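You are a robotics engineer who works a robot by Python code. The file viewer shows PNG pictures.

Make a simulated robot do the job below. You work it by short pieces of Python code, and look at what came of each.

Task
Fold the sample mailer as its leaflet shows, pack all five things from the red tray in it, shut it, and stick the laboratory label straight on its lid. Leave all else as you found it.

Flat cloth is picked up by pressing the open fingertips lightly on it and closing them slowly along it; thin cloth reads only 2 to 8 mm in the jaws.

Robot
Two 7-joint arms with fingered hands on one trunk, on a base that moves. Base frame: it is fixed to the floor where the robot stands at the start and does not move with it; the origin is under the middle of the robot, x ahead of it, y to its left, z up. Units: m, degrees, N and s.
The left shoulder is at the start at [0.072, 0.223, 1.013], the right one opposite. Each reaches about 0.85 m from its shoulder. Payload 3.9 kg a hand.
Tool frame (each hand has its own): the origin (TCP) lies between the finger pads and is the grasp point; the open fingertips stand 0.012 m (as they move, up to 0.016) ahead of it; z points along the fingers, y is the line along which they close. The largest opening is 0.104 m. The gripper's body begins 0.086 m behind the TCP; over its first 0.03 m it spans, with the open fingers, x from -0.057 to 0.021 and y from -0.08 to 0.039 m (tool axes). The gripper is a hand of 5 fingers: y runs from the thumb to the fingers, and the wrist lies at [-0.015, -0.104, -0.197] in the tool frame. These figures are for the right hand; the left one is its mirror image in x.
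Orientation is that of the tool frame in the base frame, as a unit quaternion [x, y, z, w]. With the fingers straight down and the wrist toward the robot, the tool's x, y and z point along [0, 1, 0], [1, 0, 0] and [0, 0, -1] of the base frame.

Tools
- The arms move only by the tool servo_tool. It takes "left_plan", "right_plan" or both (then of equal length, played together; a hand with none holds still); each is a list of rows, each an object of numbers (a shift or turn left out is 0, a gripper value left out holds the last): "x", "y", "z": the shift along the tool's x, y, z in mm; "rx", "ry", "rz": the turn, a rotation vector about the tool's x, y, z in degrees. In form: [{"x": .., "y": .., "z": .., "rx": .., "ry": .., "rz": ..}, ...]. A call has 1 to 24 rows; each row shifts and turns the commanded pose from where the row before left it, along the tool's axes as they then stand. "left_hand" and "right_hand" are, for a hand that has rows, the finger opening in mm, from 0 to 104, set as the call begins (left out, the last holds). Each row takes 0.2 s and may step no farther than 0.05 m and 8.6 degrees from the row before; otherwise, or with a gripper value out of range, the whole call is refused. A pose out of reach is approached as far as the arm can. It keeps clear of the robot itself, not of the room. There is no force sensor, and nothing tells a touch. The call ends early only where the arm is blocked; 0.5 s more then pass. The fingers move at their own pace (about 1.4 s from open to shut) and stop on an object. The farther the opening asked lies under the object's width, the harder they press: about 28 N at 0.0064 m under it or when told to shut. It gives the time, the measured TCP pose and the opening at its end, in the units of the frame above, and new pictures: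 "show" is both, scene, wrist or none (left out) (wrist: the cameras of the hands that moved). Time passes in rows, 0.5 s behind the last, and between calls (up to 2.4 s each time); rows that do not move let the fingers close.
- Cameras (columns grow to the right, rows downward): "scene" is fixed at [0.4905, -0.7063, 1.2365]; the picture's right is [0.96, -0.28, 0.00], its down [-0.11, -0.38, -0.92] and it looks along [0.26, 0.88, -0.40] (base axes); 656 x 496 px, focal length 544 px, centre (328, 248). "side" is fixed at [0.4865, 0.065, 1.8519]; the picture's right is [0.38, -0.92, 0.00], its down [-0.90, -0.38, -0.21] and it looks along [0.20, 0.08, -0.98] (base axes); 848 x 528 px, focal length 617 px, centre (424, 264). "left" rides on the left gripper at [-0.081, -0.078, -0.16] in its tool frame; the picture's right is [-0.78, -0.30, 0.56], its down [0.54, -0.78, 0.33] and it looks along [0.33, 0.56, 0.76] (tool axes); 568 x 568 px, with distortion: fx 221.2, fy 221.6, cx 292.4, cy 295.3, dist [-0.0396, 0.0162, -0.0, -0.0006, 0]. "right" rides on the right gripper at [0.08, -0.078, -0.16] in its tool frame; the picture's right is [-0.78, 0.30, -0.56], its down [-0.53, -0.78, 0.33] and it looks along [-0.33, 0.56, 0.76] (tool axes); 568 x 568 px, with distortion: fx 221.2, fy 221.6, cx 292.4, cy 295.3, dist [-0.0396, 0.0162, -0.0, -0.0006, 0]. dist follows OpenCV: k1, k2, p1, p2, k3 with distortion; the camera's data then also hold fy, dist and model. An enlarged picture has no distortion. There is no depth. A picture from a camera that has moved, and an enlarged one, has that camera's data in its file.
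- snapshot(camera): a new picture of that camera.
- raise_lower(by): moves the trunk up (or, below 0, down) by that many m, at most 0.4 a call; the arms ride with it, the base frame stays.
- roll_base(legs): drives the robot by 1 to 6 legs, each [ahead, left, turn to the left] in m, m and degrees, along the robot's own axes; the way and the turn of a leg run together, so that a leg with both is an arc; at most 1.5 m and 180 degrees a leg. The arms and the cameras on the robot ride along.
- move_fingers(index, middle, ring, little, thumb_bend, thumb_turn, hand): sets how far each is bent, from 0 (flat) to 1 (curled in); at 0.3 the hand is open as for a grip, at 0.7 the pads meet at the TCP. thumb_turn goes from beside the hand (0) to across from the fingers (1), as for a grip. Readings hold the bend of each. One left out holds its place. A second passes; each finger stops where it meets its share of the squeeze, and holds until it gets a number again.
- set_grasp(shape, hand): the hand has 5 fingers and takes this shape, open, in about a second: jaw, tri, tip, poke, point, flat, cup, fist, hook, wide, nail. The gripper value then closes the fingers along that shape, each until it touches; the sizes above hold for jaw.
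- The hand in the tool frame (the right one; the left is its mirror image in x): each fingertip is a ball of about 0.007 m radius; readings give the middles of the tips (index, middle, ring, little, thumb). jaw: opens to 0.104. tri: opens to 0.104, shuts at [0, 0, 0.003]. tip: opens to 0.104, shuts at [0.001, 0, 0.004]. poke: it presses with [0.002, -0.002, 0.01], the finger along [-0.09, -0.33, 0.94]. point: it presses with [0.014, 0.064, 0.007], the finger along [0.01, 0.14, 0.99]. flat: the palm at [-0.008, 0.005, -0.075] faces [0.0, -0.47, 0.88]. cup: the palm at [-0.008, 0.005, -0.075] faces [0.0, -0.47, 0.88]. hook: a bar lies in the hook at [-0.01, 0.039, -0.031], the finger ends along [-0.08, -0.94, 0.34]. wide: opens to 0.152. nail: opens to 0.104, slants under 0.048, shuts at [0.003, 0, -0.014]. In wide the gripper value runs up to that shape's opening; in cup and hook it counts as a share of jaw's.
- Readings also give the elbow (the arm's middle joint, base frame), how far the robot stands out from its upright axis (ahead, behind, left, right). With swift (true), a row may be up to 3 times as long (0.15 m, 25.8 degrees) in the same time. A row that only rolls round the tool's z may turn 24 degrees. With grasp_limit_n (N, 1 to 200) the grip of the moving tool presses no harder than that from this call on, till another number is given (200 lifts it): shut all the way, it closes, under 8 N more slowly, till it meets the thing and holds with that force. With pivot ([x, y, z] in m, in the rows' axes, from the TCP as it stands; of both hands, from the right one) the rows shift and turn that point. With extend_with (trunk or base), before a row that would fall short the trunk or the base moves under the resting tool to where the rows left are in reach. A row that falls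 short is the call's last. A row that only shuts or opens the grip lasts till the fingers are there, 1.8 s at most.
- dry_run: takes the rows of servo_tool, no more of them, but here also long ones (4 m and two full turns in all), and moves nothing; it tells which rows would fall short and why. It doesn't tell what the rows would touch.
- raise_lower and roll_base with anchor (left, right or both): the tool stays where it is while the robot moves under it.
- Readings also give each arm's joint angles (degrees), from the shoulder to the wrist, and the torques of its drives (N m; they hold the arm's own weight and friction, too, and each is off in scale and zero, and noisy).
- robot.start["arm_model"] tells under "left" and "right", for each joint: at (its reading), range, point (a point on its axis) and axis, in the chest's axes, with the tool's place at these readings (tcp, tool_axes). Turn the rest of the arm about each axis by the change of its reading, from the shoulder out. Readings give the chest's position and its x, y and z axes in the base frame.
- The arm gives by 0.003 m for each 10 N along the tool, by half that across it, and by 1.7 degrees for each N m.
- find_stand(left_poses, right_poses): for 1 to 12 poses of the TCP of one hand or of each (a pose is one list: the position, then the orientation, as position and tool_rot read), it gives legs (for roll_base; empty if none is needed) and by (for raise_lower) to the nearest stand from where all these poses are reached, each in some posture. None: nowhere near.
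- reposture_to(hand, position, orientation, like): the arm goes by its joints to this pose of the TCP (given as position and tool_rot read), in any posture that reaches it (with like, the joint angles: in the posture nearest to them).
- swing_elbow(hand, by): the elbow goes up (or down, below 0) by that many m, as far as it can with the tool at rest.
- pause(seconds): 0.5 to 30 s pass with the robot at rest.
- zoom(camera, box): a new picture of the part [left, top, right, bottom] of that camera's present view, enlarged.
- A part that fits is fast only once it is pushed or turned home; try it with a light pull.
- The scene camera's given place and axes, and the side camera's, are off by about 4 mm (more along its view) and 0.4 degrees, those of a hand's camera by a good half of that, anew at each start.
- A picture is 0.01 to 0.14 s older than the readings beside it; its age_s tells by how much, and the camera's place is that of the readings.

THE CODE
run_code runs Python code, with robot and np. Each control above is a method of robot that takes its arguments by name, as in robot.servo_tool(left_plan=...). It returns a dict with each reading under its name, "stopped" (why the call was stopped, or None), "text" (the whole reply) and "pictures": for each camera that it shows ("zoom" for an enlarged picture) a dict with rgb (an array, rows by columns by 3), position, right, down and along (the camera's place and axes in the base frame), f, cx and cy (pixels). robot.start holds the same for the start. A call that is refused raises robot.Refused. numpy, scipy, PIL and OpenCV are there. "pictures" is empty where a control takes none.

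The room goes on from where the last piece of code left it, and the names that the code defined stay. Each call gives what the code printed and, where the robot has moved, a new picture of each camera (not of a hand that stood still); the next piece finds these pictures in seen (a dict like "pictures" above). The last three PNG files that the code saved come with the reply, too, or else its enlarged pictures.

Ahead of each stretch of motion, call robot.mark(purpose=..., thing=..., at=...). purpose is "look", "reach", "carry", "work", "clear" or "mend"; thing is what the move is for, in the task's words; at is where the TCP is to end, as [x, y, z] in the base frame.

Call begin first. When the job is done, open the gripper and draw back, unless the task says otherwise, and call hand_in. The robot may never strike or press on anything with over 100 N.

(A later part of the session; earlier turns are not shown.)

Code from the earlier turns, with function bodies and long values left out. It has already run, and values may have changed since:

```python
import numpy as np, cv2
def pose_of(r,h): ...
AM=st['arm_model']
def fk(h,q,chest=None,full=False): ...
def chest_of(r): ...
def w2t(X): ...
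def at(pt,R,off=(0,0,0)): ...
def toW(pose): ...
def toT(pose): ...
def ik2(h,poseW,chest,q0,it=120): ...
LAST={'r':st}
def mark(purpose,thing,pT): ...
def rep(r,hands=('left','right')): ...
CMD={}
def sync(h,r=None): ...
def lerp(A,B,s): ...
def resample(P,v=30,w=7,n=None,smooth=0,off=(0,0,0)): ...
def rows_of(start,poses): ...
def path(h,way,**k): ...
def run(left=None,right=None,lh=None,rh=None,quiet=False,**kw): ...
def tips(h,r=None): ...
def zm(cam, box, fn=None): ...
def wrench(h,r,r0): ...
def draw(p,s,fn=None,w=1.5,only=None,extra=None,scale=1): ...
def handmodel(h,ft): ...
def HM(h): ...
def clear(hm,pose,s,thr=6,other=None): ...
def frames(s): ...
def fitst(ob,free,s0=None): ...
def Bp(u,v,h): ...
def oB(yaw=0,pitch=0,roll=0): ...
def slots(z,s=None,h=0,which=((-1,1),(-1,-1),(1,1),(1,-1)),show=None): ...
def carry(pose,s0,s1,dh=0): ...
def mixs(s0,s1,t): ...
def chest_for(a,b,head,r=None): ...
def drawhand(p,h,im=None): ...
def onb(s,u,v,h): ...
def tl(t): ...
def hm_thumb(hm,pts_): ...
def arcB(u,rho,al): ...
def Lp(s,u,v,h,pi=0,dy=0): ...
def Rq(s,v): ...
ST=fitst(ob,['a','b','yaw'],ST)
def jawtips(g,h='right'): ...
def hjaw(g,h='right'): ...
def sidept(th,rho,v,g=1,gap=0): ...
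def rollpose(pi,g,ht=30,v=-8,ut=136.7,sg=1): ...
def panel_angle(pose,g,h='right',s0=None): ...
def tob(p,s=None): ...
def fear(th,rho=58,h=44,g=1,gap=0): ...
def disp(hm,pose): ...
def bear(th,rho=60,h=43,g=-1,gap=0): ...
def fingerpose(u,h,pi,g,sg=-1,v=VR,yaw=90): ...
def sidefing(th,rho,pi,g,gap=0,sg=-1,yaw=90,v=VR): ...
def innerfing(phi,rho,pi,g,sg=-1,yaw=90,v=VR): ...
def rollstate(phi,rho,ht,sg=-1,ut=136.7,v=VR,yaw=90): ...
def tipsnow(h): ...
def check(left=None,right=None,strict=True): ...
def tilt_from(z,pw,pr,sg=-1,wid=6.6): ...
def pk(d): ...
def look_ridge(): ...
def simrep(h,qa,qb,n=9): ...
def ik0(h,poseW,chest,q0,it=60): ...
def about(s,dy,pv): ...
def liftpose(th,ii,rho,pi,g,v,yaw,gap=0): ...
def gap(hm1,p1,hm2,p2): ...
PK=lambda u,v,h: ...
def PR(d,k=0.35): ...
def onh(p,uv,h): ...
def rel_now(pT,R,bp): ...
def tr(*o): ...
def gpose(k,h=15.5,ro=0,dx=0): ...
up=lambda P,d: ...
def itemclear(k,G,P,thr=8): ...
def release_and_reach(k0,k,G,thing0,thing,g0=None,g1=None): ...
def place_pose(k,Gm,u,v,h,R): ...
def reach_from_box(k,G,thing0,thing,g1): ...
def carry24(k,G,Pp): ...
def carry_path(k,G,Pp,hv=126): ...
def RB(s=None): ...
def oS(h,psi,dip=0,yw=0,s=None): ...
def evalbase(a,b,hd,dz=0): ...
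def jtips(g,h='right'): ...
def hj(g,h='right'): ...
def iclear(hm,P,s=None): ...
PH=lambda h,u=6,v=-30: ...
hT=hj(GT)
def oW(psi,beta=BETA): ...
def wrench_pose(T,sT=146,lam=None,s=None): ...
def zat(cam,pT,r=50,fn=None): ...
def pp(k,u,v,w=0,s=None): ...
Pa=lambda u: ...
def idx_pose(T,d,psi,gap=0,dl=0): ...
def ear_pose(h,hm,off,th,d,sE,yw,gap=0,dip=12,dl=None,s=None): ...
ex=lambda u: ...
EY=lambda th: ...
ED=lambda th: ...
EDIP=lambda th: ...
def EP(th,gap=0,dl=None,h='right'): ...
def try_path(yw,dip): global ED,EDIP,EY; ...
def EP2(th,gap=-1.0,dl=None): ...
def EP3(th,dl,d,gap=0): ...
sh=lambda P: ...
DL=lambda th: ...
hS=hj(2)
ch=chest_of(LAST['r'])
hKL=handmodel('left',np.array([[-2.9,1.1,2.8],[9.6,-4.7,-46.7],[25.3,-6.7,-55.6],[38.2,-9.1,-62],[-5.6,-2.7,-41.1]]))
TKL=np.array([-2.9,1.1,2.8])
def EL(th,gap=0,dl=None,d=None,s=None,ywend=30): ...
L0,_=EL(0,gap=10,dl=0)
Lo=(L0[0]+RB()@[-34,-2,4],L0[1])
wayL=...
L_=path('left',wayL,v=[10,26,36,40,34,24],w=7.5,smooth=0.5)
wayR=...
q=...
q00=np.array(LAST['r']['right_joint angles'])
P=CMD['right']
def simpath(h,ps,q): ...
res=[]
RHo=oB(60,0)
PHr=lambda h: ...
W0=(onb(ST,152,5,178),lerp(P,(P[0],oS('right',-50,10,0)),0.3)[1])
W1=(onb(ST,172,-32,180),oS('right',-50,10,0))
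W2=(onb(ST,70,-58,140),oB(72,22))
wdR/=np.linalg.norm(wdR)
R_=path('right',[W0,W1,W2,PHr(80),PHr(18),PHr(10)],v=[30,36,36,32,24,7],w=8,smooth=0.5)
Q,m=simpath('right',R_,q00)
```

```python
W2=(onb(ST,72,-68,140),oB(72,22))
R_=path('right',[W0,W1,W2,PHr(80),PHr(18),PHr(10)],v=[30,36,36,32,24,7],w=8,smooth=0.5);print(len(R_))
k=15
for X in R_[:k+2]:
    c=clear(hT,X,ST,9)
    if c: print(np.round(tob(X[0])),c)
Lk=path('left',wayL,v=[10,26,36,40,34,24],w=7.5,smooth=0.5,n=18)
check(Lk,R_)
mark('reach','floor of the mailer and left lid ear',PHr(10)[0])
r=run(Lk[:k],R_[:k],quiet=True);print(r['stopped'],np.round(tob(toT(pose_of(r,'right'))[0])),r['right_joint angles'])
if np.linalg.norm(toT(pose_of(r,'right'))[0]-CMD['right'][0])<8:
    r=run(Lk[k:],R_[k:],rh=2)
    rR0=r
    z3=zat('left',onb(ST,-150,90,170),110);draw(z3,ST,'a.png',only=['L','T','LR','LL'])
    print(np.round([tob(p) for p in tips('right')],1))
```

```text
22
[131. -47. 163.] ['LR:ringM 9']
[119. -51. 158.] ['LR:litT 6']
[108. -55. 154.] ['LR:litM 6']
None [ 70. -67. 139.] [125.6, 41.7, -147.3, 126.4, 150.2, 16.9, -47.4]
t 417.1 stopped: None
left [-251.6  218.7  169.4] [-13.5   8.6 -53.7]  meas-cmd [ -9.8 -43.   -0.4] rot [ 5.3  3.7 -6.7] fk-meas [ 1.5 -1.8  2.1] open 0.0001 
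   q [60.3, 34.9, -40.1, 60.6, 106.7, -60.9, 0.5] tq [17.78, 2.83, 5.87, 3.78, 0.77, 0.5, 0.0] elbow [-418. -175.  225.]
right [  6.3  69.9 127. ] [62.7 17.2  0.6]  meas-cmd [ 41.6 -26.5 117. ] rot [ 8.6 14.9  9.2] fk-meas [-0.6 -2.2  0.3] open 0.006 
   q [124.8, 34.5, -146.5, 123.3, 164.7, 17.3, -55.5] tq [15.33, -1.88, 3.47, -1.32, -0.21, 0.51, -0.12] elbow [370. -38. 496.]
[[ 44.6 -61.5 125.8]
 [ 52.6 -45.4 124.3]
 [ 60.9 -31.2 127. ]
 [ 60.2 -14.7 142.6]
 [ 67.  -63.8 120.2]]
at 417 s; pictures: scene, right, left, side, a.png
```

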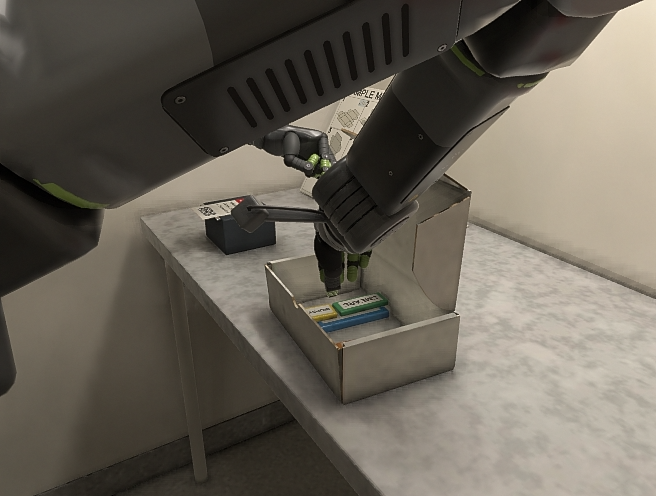

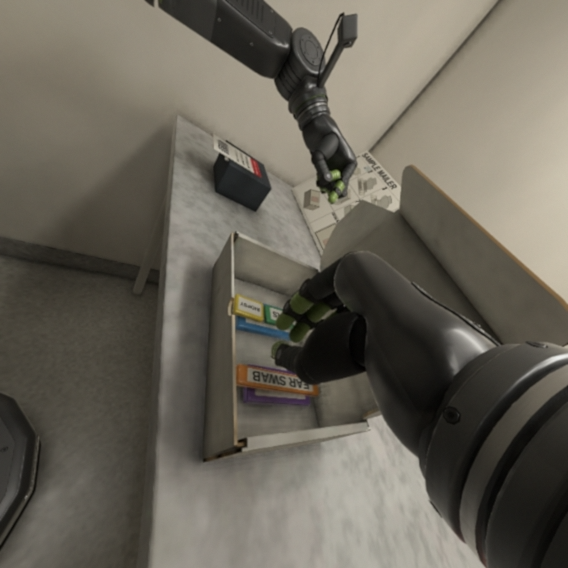

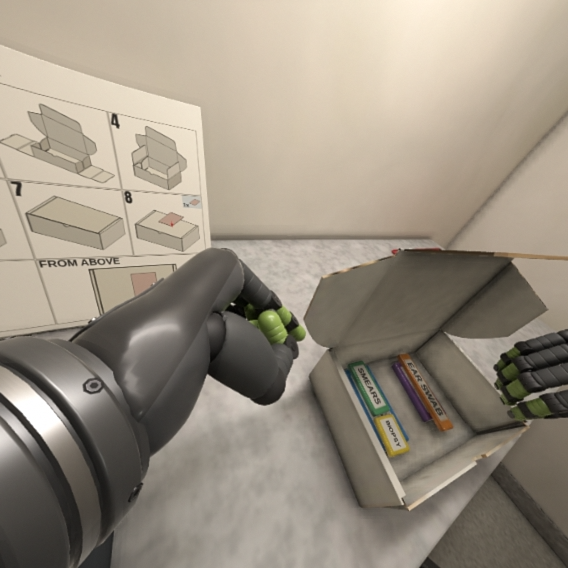

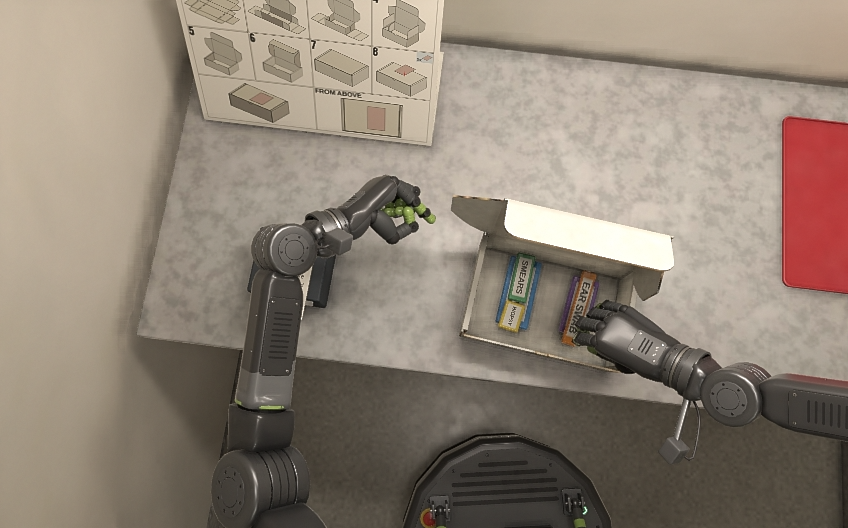

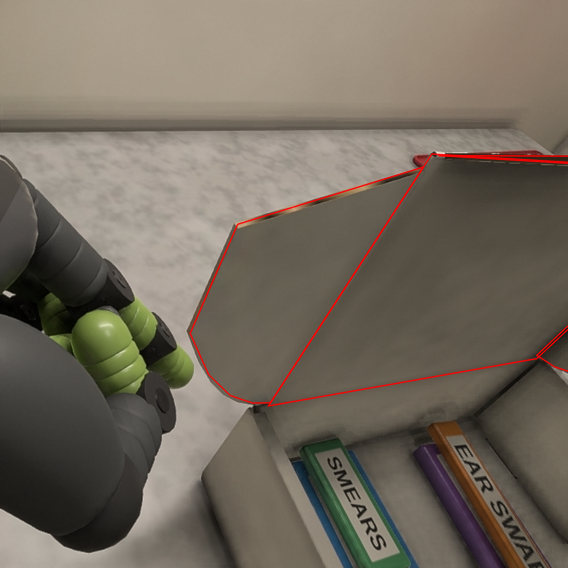

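```python
sync('left');sync('right');ch=chest_of(LAST['r']);q00=np.array(LAST['r']['right_joint angles'])
print(np.round(tob(CMD['right'][0])),np.round(tob(CMD['left'][0])))
T1_=(onb(ST,30,-48,118),oB(62,6))
qb,e,Pj=ik2('right',toW(T1_),ch,[45,35,-45,110,45,-65,10],80);print(np.round(qb),np.round(w2t(Pj[3])))
for t in np.linspace(0,1,9):
    q=q00*(1-t)+qb*t;p,R,P_,A_=fk('right',q,ch,True);X=toT((p,R));print(np.round(tob(X[0])),clear(hS,X,ST,20),np.round(w2t(P_[3])))
for y,p in[(78,15),(85,8),(90,5),(80,0)]:
    ps=path('right',[(onb(ST,45,-58,125),oB(y,p))],w=7)
    Q,m=simpath('right',ps,q00);print(y,p,len(ps),np.round(Q[-1]),clear(hS,ps[-1],ST,20),robot.dry_run(right_plan=rows_of(CMD['right'],ps))['text'].split('\n')[0][:90])
```

```text
[ 56. -59. 126.] [-217.   58.  169.]
[ 67.  39. -70. 116.  53. -63.  30.] [385. -33. 250.]
[ 56. -62. 127.] [] [370. -36. 492.]
[  17. -123.  132.] [] [368. -23. 462.]
[  -1. -172.  136.] [] [367. -13. 431.]
[  -6. -200.  137.] [] [368.  -7. 400.]
[  -6. -206.  133.] [] [369.  -5. 368.]
[  -5. -191.  126.] [] [371.  -7. 337.]
[  -2. -157.  120.] [] [375. -12. 307.]
[   7. -107.  117.] [] [379. -21. 277.]
[ 30. -48. 118.] [] [385. -33. 250.]
78 15 2 [ 123.   34. -143.  117.  161.    6.  -57.] [] every row is in reach
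85 8 3 [ 125.   29. -144.  112.  162.   -6.  -58.] [] every row is in reach
90 5 4 [ 125.   27. -143.  109.  161.  -12.  -59.] [] every row is in reach
80 0 3 [ 132.   17. -151.  111.  171.   -5.  -53.] [] right hand would fall short: row 1, 2, 3 (row 1: joint 3, 5 at its end (1 is at the should
at 417 s; pictures: scene, side
```

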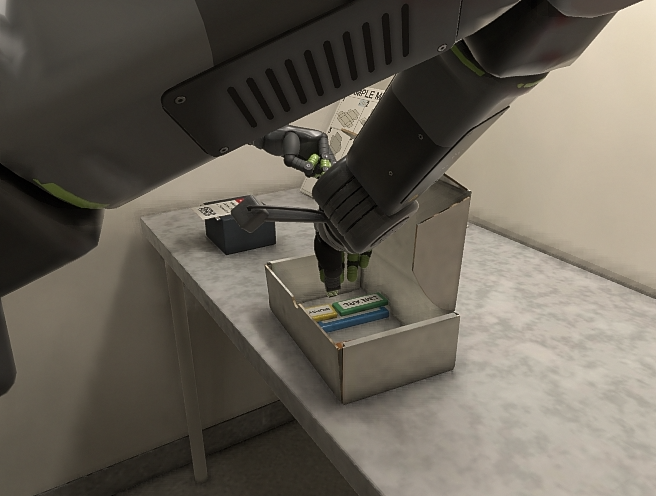

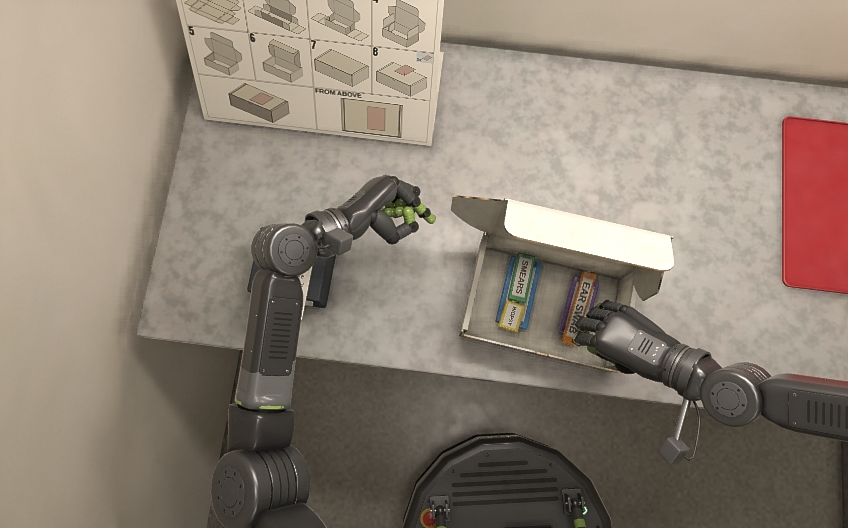

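```python
mark('mend','right arm posture',onb(ST,38,-56,125))
ps=path('right',[(onb(ST,38,-56,125),oB(90,6))],w=7);check(right=ps)
r=run(right=ps)
r=robot.swing_elbow(hand='right',by=-0.25);LAST['r']=r;rep(r,['right']);print(r['text'][:200])
```

```text
t 418.5 stopped: None
right [-12.4  72.8 124.7] [83.2  5.9  0.2]  meas-cmd [-0.7 -2.7 -0.3] rot [-0.3 -0.1 -0.2] fk-meas [ 0.3 -1.6  0.3] open 0.0 
   q [122.0, 29.5, -138.7, 108.5, 146.0, -13.0, -45.5] tq [17.27, -0.58, 3.76, -2.04, 0.37, 0.7, -0.1] elbow [341. -22. 489.]
t 421.1 stopped: None
right [-12.4  72.5 124.8] [83.5  6.   0.4]  meas-cmd [-0.8 -3.  -0.2] rot [-0.4  0.1  0.2] fk-meas [ 0.8 -0.8  0.8] open 0.0 
   q [62.5, 38.5, -60.3, 108.2, 80.2, -63.8, -13.6] tq [16.36, 1.79, 5.01, 2.6, 0.22, 0.91, -0.03] elbow [387. -40. 233.]
clock: 421.1
left_position: [0.7322, 0.1589, 0.973]
left_tool_rot: [0.595, 0.663, -0.265, 0.369]
left_opening: 0.0001
left_shape: poke
left_bend: [0.71, 0.93, 0.95, 0.96, 1.0, 1.0]
left_fingertips: [[
at 421 s; pictures: scene, right, side
```

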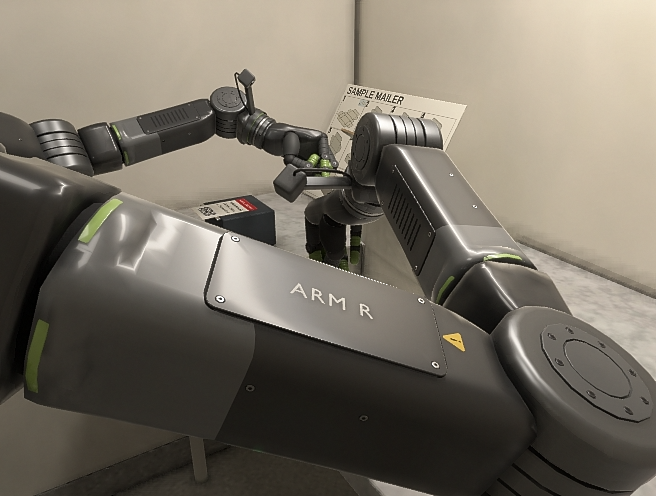

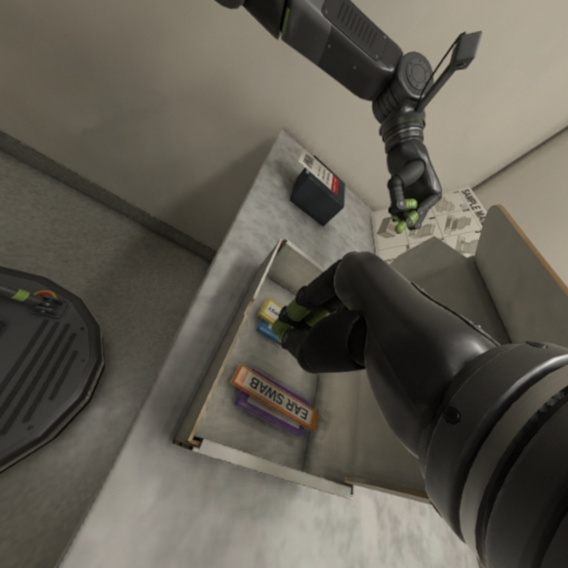

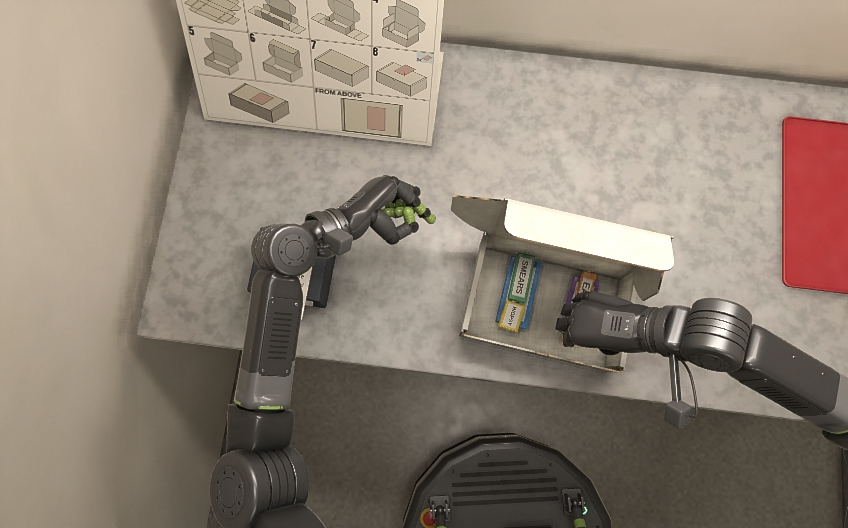

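```python
RHo=oB(64,0);PHr=lambda h:(onb(ST,12,-35,h),RHo);hS=HM('right')
wdR=RHo@np.array([-15,-104,-197.]);wdR[2]=0;wdR/=np.linalg.norm(wdR)
Rh=(PHr(-3)[0]+wdR*2.5,RHo)
R_=path('right',[PHr(85),PHr(18),PHr(10),Rh],v=[30,24,7,5],w=7,smooth=0.4)
L_=path('left',[Lo,L0],n=len(R_),smooth=0.4)
for A,B in zip(L_,R_): print(np.round(tob(A[0])),clear(hKL,A,ST,9),np.round(tob(B[0])),clear(hS,B,ST,10),iclear(hS,B))
check(L_,R_)
rR0=LAST['r']
mark('reach','floor of the mailer and left lid ear',Rh[0])
r=run(L_,R_)
print(wrench('right',r,rR0),np.round([tob(p) for p in tips('right')],1),np.round(tob(tips('left')[0]),1))
z3=zat('left',onb(ST,-150,90,170),110);draw(z3,ST,'a.png',only=['L','T','LR','LL']);
```

```text
[-216.   65.  169.] [] [ 32. -51. 115.] [] (77, 'midT')
[-215.   73.  169.] [] [ 25. -46. 105.] [] (68, 'midT')
[-215.   80.  169.] [] [ 19. -40.  95.] [] (60, 'midT')
[-214.   87.  169.] [] [ 13. -36.  83.] [] (51, 'midT')
[-213.   93.  169.] [] [ 12. -35.  63.] [] (33, 'ringT')
[-210.   98.  169.] [] [ 12. -35.  40.] [] (17, 'ringT')
[-205.  101.  168.] [] [ 12. -35.  19.] ['base:idxT 9'] (9, 'idxM')
[-199.  103.  168.] [] [ 12. -35.  11.] ['base:idxT 0', 'table:idxT 4'] (4, 'idxM')
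[-192.  103.  167.] ['LL:idxT 9'] [ 13. -35.   6.] ['base:idxT -5', 'table:idxT -2'] (2, 'idxM')
[-185.  104.  166.] [] [ 14. -35.   1.] ['base:midT -8', 'table:idxT -6'] (1, 'idxM')
[-178.  104.  165.] [] [ 14. -36.  -4.] ['base:midT -9', 'table:idxT -7'] (0, 'idxM')
t 427.1 stopped: None
left [-207.   256.6  167.3] [ -0.5   0.6 -58.1]  meas-cmd [ 0.8 -3.   1.5] rot [ 0.3 -0.1 -0.3] fk-meas [-1.1 -1.8  1.6] open 0.0001 
   q [62.9, 28.2, -43.4, 56.0, 101.9, -54.5, 11.2] tq [19.54, 1.67, 5.72, 4.24, 0.66, 0.49, 0.01] elbow [-386. -147.  225.]
right [-38.   95.8  10.8] [57.4  1.3  0.4]  meas-cmd [-5.3 -2.5 13.8] rot [0.4 1.3 0.1] fk-meas [-0.8 -2.4  1. ] open 0.0 
   q [53.6, 30.6, -68.0, 102.1, 46.9, -59.3, 18.3] tq [6.42, 5.05, -3.48, -2.58, -0.09, -1.9, -0.41] elbow [350. -53. 183.]
[  0.6   0.4 -23. ] [[  5.9 -42.8   7.5]
 [ 12.3 -27.8   7.3]
 [ 18.7 -12.3   9.7]
 [ 23.3   2.4  22.2]
 [ 10.8 -36.3   9.7]] [-173.3  101.4  167.2]
at 428 s; pictures: scene, right, left, side, a.png
```

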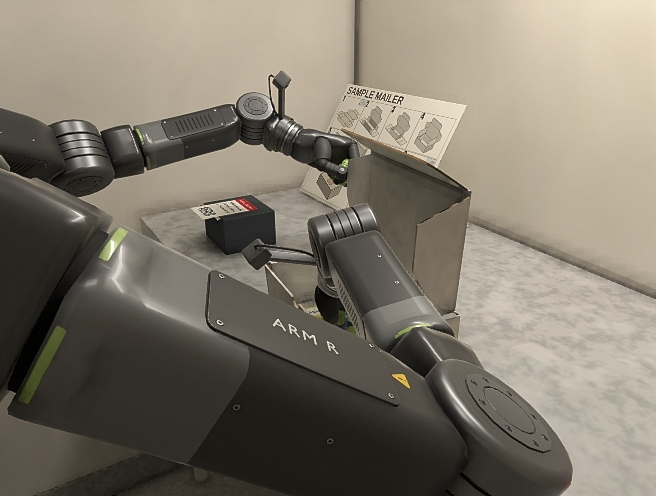

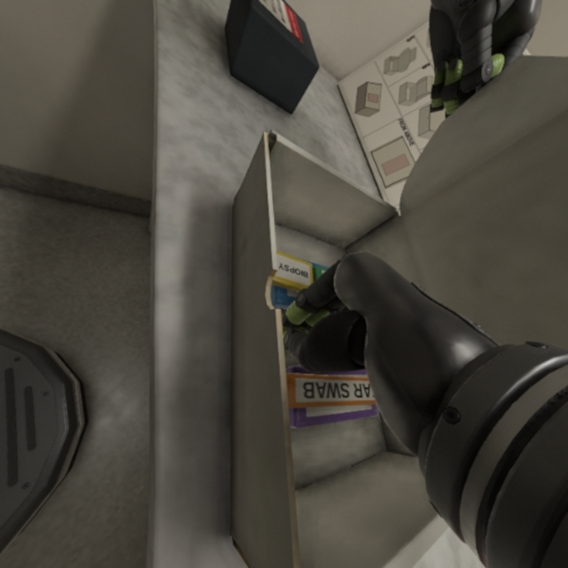

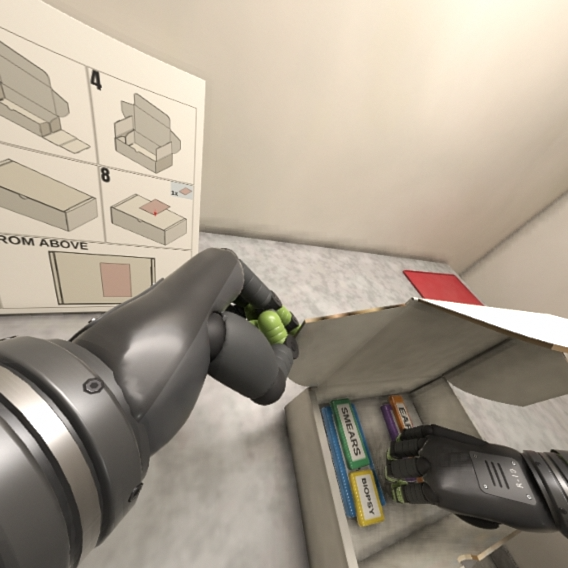

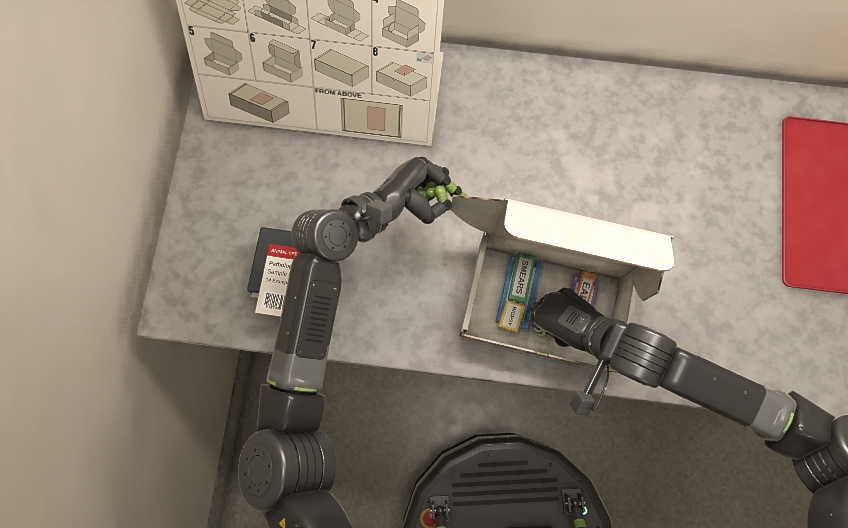

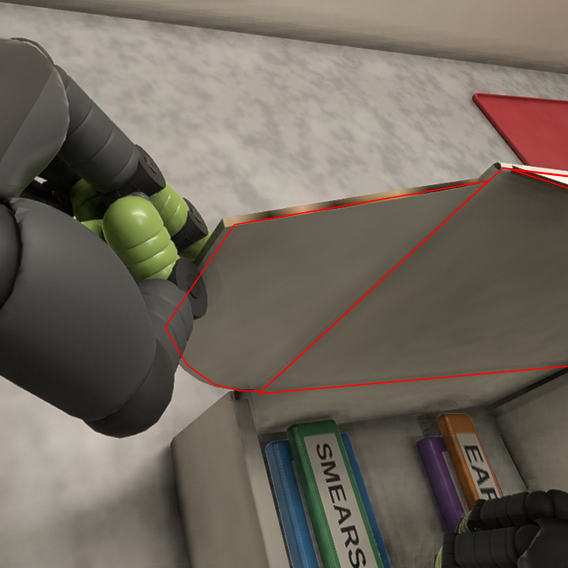

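```python
leaf=zm('left',[20,170,210,360],'a.png')
Rnow_=toT(pose_of(LAST['r'],'right'))
for th in(20,30,40,60): P,s1=EL(th);print(th,[c for c in clear(hS,Rnow_,s1,25) if c[0] in 'LT'])
```

```text
20 ['LR:wrist 5']
30 ['T:wrist 16', 'LR:wrist 1']
40 ['T:wrist 23', 'LR:wrist 4']
60 ['LR:wrist 17']
at 428 s; pictures: a.png
```

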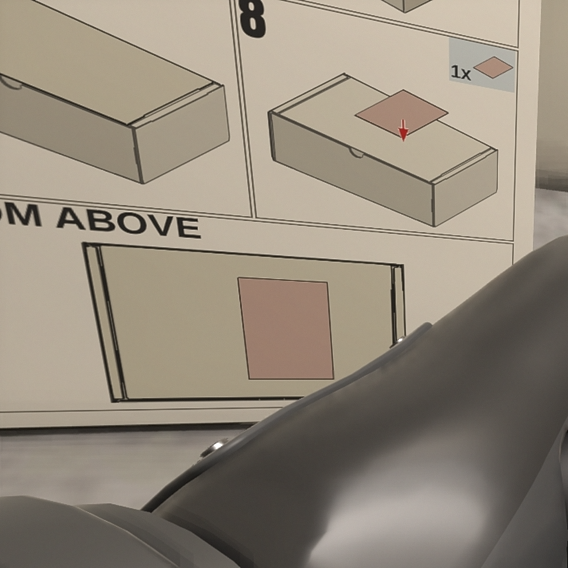

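```python
sv=lambda P:(P[0]+RB()@[0,2,-1],P[1])
way=[sv(EL(th)[0]) for th in(0,10,20,30,40,50,60,75,95)]
L_=path('left',way,v=12,w=5,smooth=0.3);print(len(L_))
check(left=L_+resample([L_[-1]]+[sv(EL(th)[0]) for th in(105,120,142)],v=10,w=5))
mark('work','left lid ear',L_[-1][0])
r=run(left=L_)
print(wrench('right',r,rR0),np.round(tob(tips('left')[0]),1),r['left_fingertips'][0])
P,s1=EL(95)
z3=zat('left',onb(ST,-100,60,180),130);draw(z3,s1,'a.png',only=['L','T','LR','LL'])
zs=zm('side',[440,160,740,390]);draw(zs,s1,'b.png',only=['L','T','LR','LL','F','B']);
```

```text
10
t 430.1 stopped: None
left [-161.3  189.4  168.6] [ 12.8  -0.3 -64.1]  meas-cmd [-0.5 -1.9 -0.1] rot [ 0.   0.1 -0.1] fk-meas [-0.4 -3.9  1.1] open 0.0001 
   q [50.5, 42.2, -49.2, 93.5, 77.9, -32.3, 55.2] tq [16.11, 1.52, 7.05, 4.24, 0.43, 1.14, 0.04] elbow [-439. -225.  204.]
[  1.8  -3.8 -21.5] [-121.8   40.9  169.8] [-0.0026, 0.0003, 0.0014]
at 430 s; pictures: scene, left, side, a.png, b.png
```

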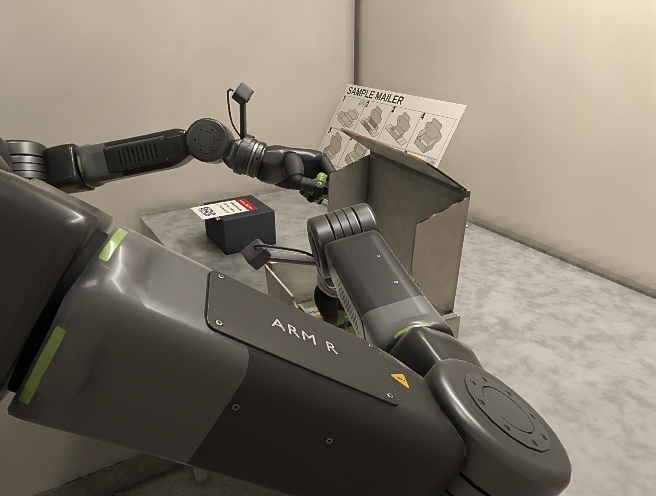

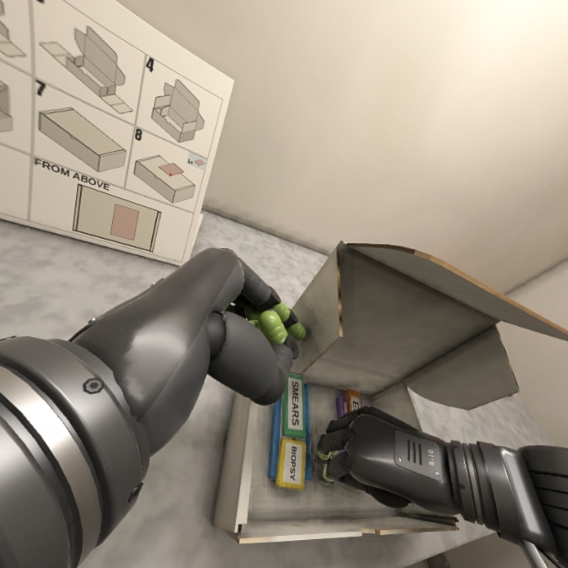

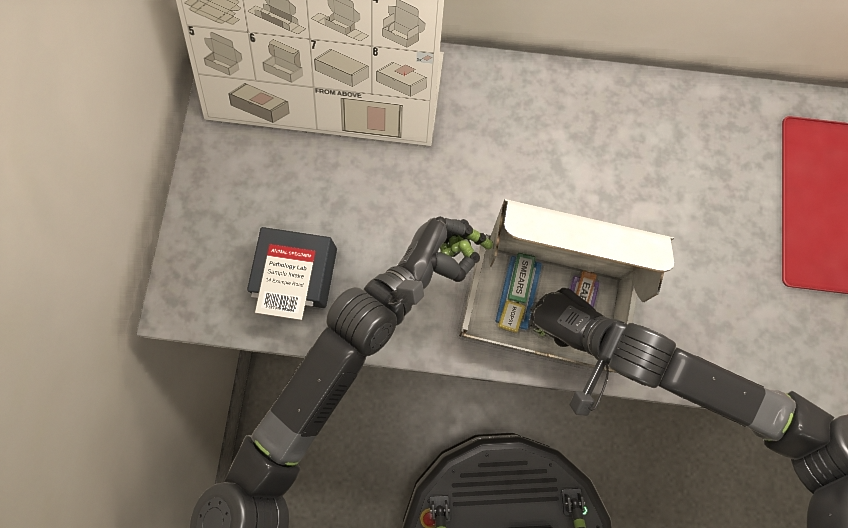

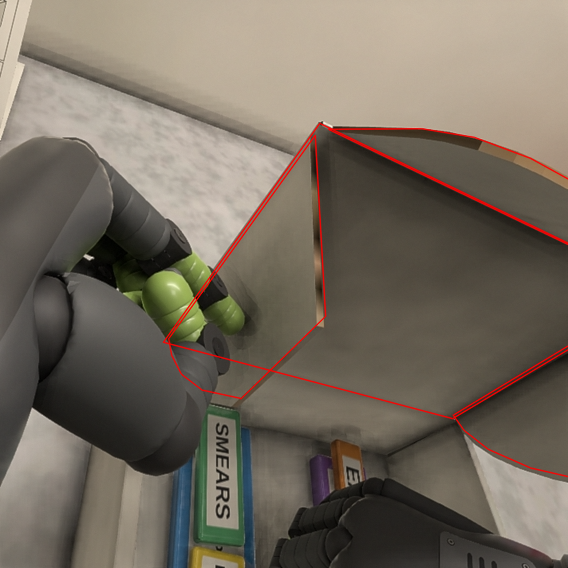

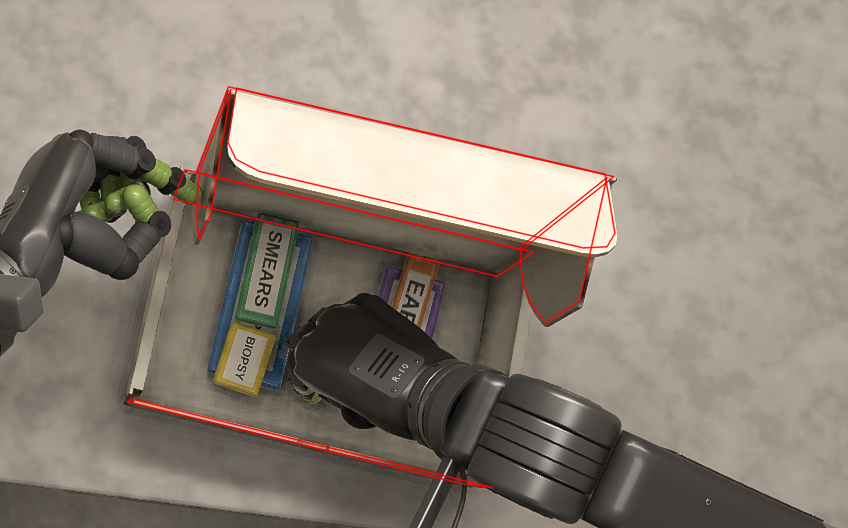

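```python
leaf=zm('left',[55,155,185,285],'c.png')
way=[sv(EL(th)[0]) for th in(105,120,143)]
L_=path('left',way,v=8,w=5,smooth=0.3);check(left=L_)
r=run(left=L_)
print(wrench('right',r,rR0),np.round(tob(tips('left')[0]),1),r['left_fingertips'][0])
P,s1=EL(143)
z3=zat('left',onb(ST,-100,60,180),130);draw(z3,s1,'a.png',only=['L','T','LR','LL'])
zs=zm('side',[440,160,740,390]);draw(zs,s1,'b.png',only=['L','T','LR','LL','F','B']);
```

```text
t 431.8 stopped: None
left [-126.3  216.   172.3] [ 30.9  -7.  -65.6]  meas-cmd [-1.5 -2.9  1.8] rot [ 0.   0.3 -0.1] fk-meas [ 1.  -2.5  2.1] open 0.0001 
   q [47.6, 32.8, -45.6, 96.7, 43.5, -38.2, 87.7] tq [14.88, 0.28, 5.64, 4.43, -0.12, 0.87, 0.02] elbow [-402. -205.  170.]
[  1.6  -4.3 -21.8] [-89.6  74.2 171.1] [-0.0012, 0.002, 0.0041]
at 432 s; pictures: scene, left, side, c.png, a.png, b.png
```

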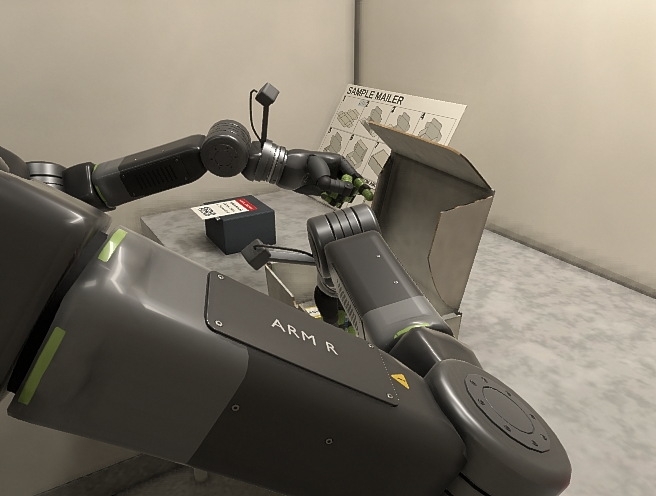

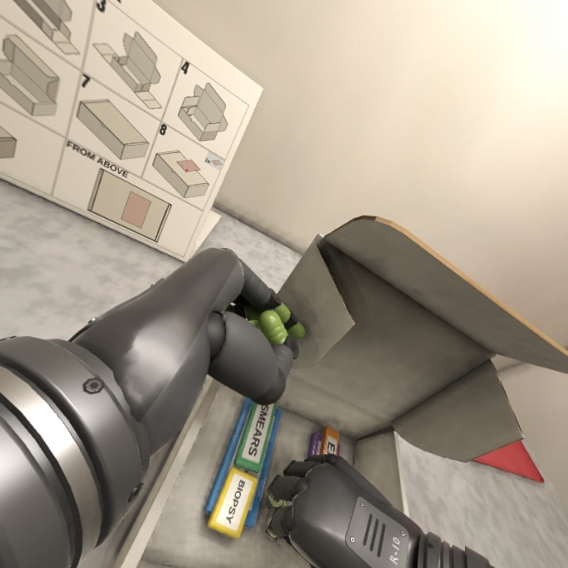

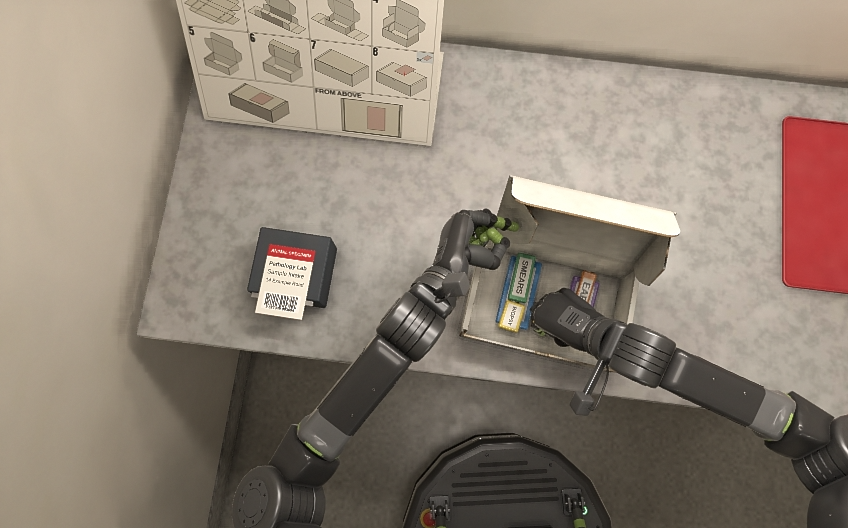

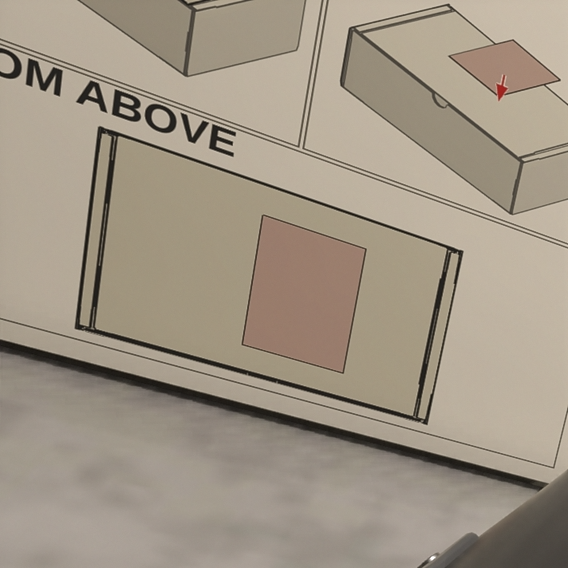

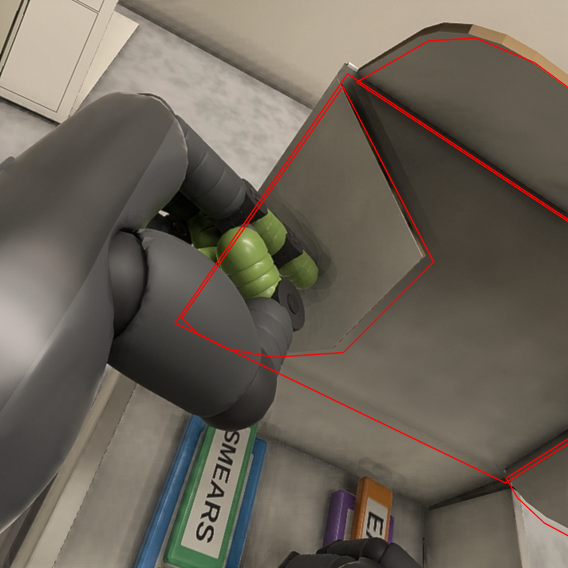

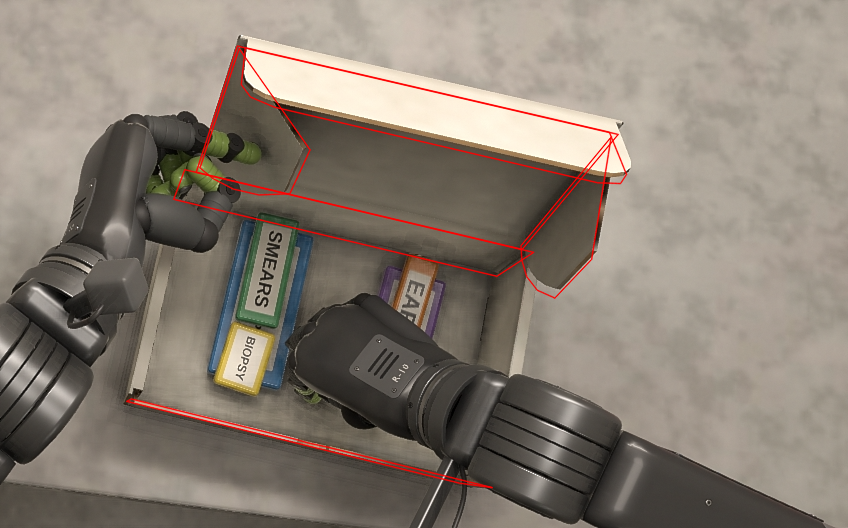

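```python
ob=[(z3,(424,257),'LL',(-188.2,289,0)),(z3,(349,65),'L',(-117,320.6,0)),(z3,(335,348),'LL',(-188.2,231.8,0)),(zs,(241,37),'L',(-117,320.6,0)),(zs,(620,123),'L',(117,320.6,0)),(zs,(303,150),'LL',(-188.2,289,0))]
S5=fitst(ob,['L','LL'],s1)
way=[sv(EL(th)[0]) for th in(120,100)]+[sv(EL(88,gap=14,dl=0)[0])]
L_=path('left',way,v=13,w=6,smooth=0.3);check(left=L_)
r=run(left=L_)
s1=dict(ST);s1['LL']=91
z3=zat('left',onb(ST,-60,60,180),170);draw(z3,s1,'a.png',only=['L','T','LR','LL'])
zs=zm('side',[440,160,740,390]);draw(zs,s1,'b.png',only=['L','T','LR','LL','F','B']);
```

```text
{'L': -15.3, 'LL': 137.8} res mm [1.1 2.  1.5 1.4 1.3 1.3]
t 433.6 stopped: None
left [-179.9  193.5  170.4] [ 10.3   0.6 -64. ]  meas-cmd [0.6 0.3 2.2] rot [ 0.3 -0.  -0.2] fk-meas [-1.8 -2.6  0.1] open 0.0001 
   q [53.2, 44.2, -52.1, 89.5, 90.2, -31.0, 44.0] tq [15.07, 3.1, 7.44, 3.12, 0.17, 0.8, 0.04] elbow [-449. -226.  216.]
at 434 s; pictures: scene, left, side, a.png, b.png
```

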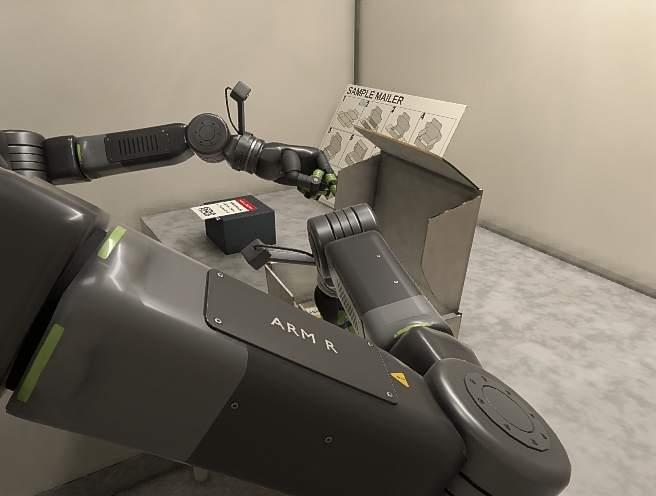

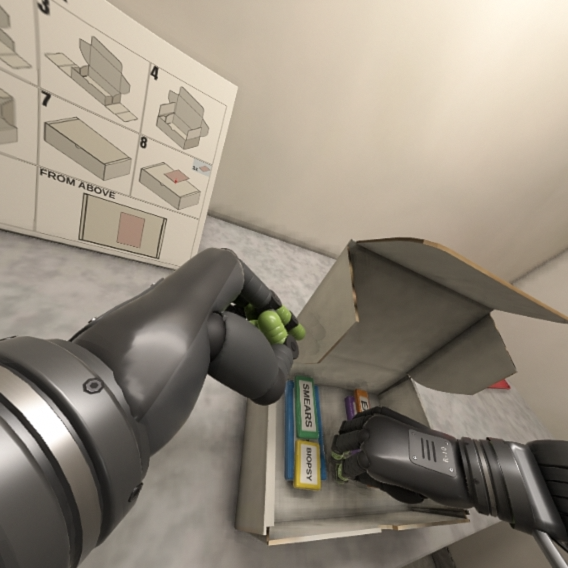

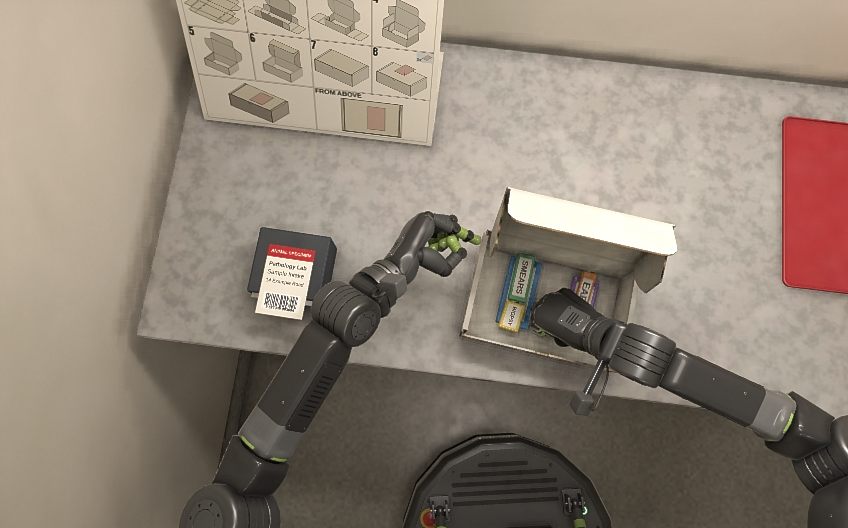

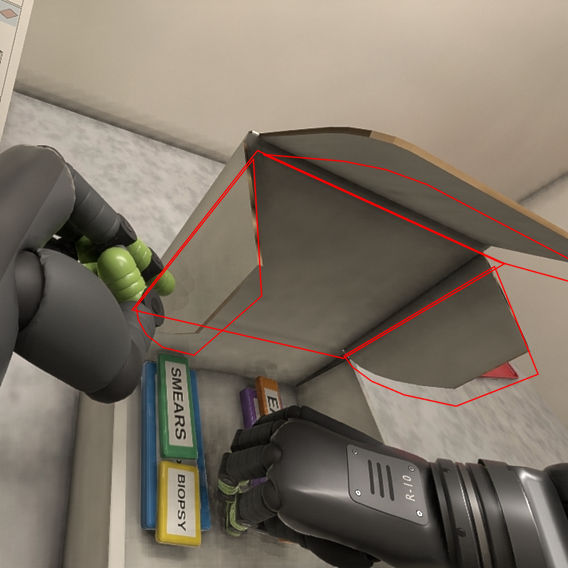

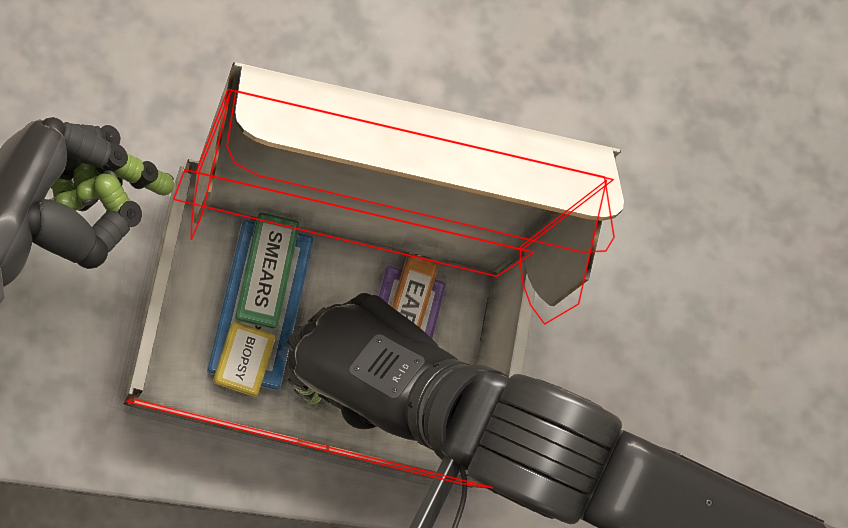

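```python
ob=[(z3,(261,264),'LL',(-188.2,289,0)),(z3,(251,133),'L',(-117,320.6,0)),(z3,(198,331),'LL',(-188.2,231.8,0)),(z3,(528,351),'LR',(188.2,289,0)),(z3,(457,388),'LR',(188.2,231.8,1.5)),(z3,(343,351),'B',(117,162,1.5)),(z3,(392,136),'T',(-92,396,0)),
(zs,(234,63),'L',(-117,320.6,0)),(zs,(617,151),'L',(117,320.6,0)),(zs,(552,305),'LR',(188.2,231.8,0)),(zs,(589,280),'LR',(188.2,289,0)),(zs,(198,223),'LL',(-188.2,231.8,0)),(zs,(191,161),'B',(-119,162,0)),(zs,(602,217),'T',(92,396,0)),(zs,(128,404),'F',(-125.3,-162,0))]
S5=fitst(ob,['B','L','LL','LR','T','a','F'],s1|{'dh':0});ST.update(S5)
draw(z3,ST,'a.png',only=['L','T','LR','LL','B','F'])
src=np.float32([[101,127],[463,250],[427,423],[76,328]]);dst=np.float32([[-129.7,82.6],[129.7,82.6],[129.7,-82.6],[-129.7,-82.6]])
Hm=cv2.getPerspectiveTransform(src,dst);lp=cv2.perspectiveTransform(np.float32([[[263,215],[365,249],[344,373],[242,344]]]),Hm)[0];print(np.round(lp,1),lp.mean(0))
```

```text
{'B': 84.6, 'L': -2.0, 'LL': 93.5, 'LR': 86.5, 'T': 56.5, 'a': -42.6, 'F': 83.4} res mm [0.3 2.1 0.9 0.9 4.8 3.7 7.6 0.6 0.2 1.6 0.4 0.8 3.2 6.8 1.4]
[[-18.2  56.1]
 [ 57.   55.7]
 [ 58.6 -57.7]
 [-18.2 -57.4]] [19.786478 -0.823823]
at 434 s; pictures: a.png
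```

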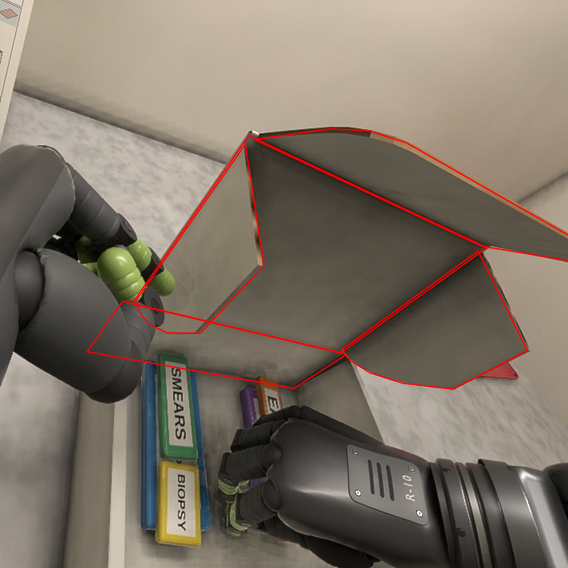

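```python
def SLID(lam,T,B=None,s=None):
    s1=dict(s or ST);B=np.interp(lam,[-7.4,5,20,50],[84.6,85.5,88.5,89]) if B is None else B
    s1.update(B=B,L=lam+90-B,T=T);return s1
def TK_(s1,d,pitch,gap=0,u=0,yaw=-30):
    f=frames(s1)['T'];return at((f@np.array([u,321+d,-8-gap,1]))[:3],oB(yaw,pitch),TKL)
lam0=ST['B']+ST['L']-90
CL=[(lam0,57,57,22),(2,61,56.3,24),(12,65,55.3,27),(22,68,54.5,30),(36,70,53.3,35),(50,72,52,40)]
ch=chest_of(LAST['r']);q=np.array(LAST['r']['left_joint angles'])
H0=TK_(SLID(lam0,57),57,22,gap=12)
P=CMD['left']
wayL=[(onb(ST,-160,25,215),lerp(P,H0,0.25)[1]),(onb(ST,-140,35,300),lerp(P,H0,0.7)[1]),(onb(ST,-50,65,318),lerp(P,H0,0.95)[1]),H0]
L_=path('left',wayL,v=[30,36,36,24],w=7.5,smooth=0.5)
Rw=(onb(ST,195,-25,175),oB(80,18))
wayR=[PHr(12),PHr(60),(onb(ST,25,-50,112),oB(64,4)),(onb(ST,110,-70,135),oB(70,10)),Rw]
R_=path('right',wayR,v=[9,28,34,40,36],smooth=0.5)
n=max(len(L_),len(R_));print(len(L_),len(R_))
Q,m=simpath('left',L_,q);QR,mR=simpath('right',R_,LAST['r']['right_joint angles'])
for i in range(n):
    A=L_[min(i,len(L_)-1)];B=R_[min(i,len(R_)-1)]
    print(np.round(tob(A[0])),clear(hKL,A,ST,11,(hS,B)),np.round(Q[min(i,len(Q)-1)]),np.round(tob(B[0])),clear(hS,B,ST,10))
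print(m,mR);check(L_,R_);q=Q[-1]
for lam,T,d,p in CL:
    s1=SLID(lam,T);P=TK_(s1,d,p);q=ik0('left',toW(P),ch,q,30);print(round(lam),np.round(tob(P[0])),clear(hKL,P,s1,10,(hS,Rw)),clear(hS,Rw,s1,15),np.round(q))
```

```text
12 11
[-150.   35.  187.] [] [ 56.  45. -52.  90.  90. -34.  40.] [ 13. -35.   5.] ['base:idxT -6', 'table:idxT -3']
[-157.   28.  206.] [] [ 59.  47. -52.  92.  90. -38.  35.] [ 12. -35.  18.] ['base:idxT 7']
[-158.   26.  225.] [] [ 62.  47. -52.  93.  89. -41.  31.] [ 12. -35.  43.] []
[-153.   28.  244.] [] [ 66.  46. -53.  93.  88. -44.  28.] [ 15. -38.  70.] []
[-149.   31.  263.] [] [ 70.  45. -53.  93.  86. -47.  24.] [ 22. -46.  99.] []
[-144.   33.  282.] [] [ 74.  44. -54.  92.  85. -51.  21.] [ 45. -55. 117.] []
[-134.   37.  299.] [] [ 77.  41. -55.  92.  83. -53.  17.] [ 79. -63. 127.] []
[-105.   47.  307.] [] [ 80.  37. -57.  92.  79. -54.  17.] [113. -66. 137.] []
[-72.  58. 314.] [] [ 84.  32. -60.  91.  75. -56.  16.] [141. -54. 149.] []
[-44.  67. 314.] [] [ 85.  28. -62.  90.  71. -56.  16.] [168. -39. 162.] []
[-23.  72. 303.] [] [ 85.  25. -64.  89.  68. -55.  17.] [195. -25. 175.] []
[ -4.  78. 291.] [] [ 85.  23. -65.  88.  65. -54.  18.] [195. -25. 175.] []
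45.73099744850343 18.653788098328405
-7 [ -4.  70. 282.] ['T:idxT -0'] [] [ 84.  24. -66.  91.  64. -54.  20.]
2 [ -4.  35. 273.] ['T:idxT -0'] [] [ 81.  29. -65. 101.  59. -54.  26.]
12 [ -4.  -0. 257.] ['T:idxT -0'] [] [ 76.  34. -65. 112.  51. -52.  33.]
22 [ -4. -32. 237.] ['T:idxT -0'] [] [ 70.  38. -64. 120.  43. -50.  38.]
36 [ -4. -65. 203.] ['T:idxT -1'] [] [ 58.  43. -64. 128.  29. -45.  43.]
50 [ -4. -89. 162.] ['T:idxT -0'] [] [ 45.  46. -62. 131.  13. -37.  46.]
at 434 s; pictures: scene, side
```

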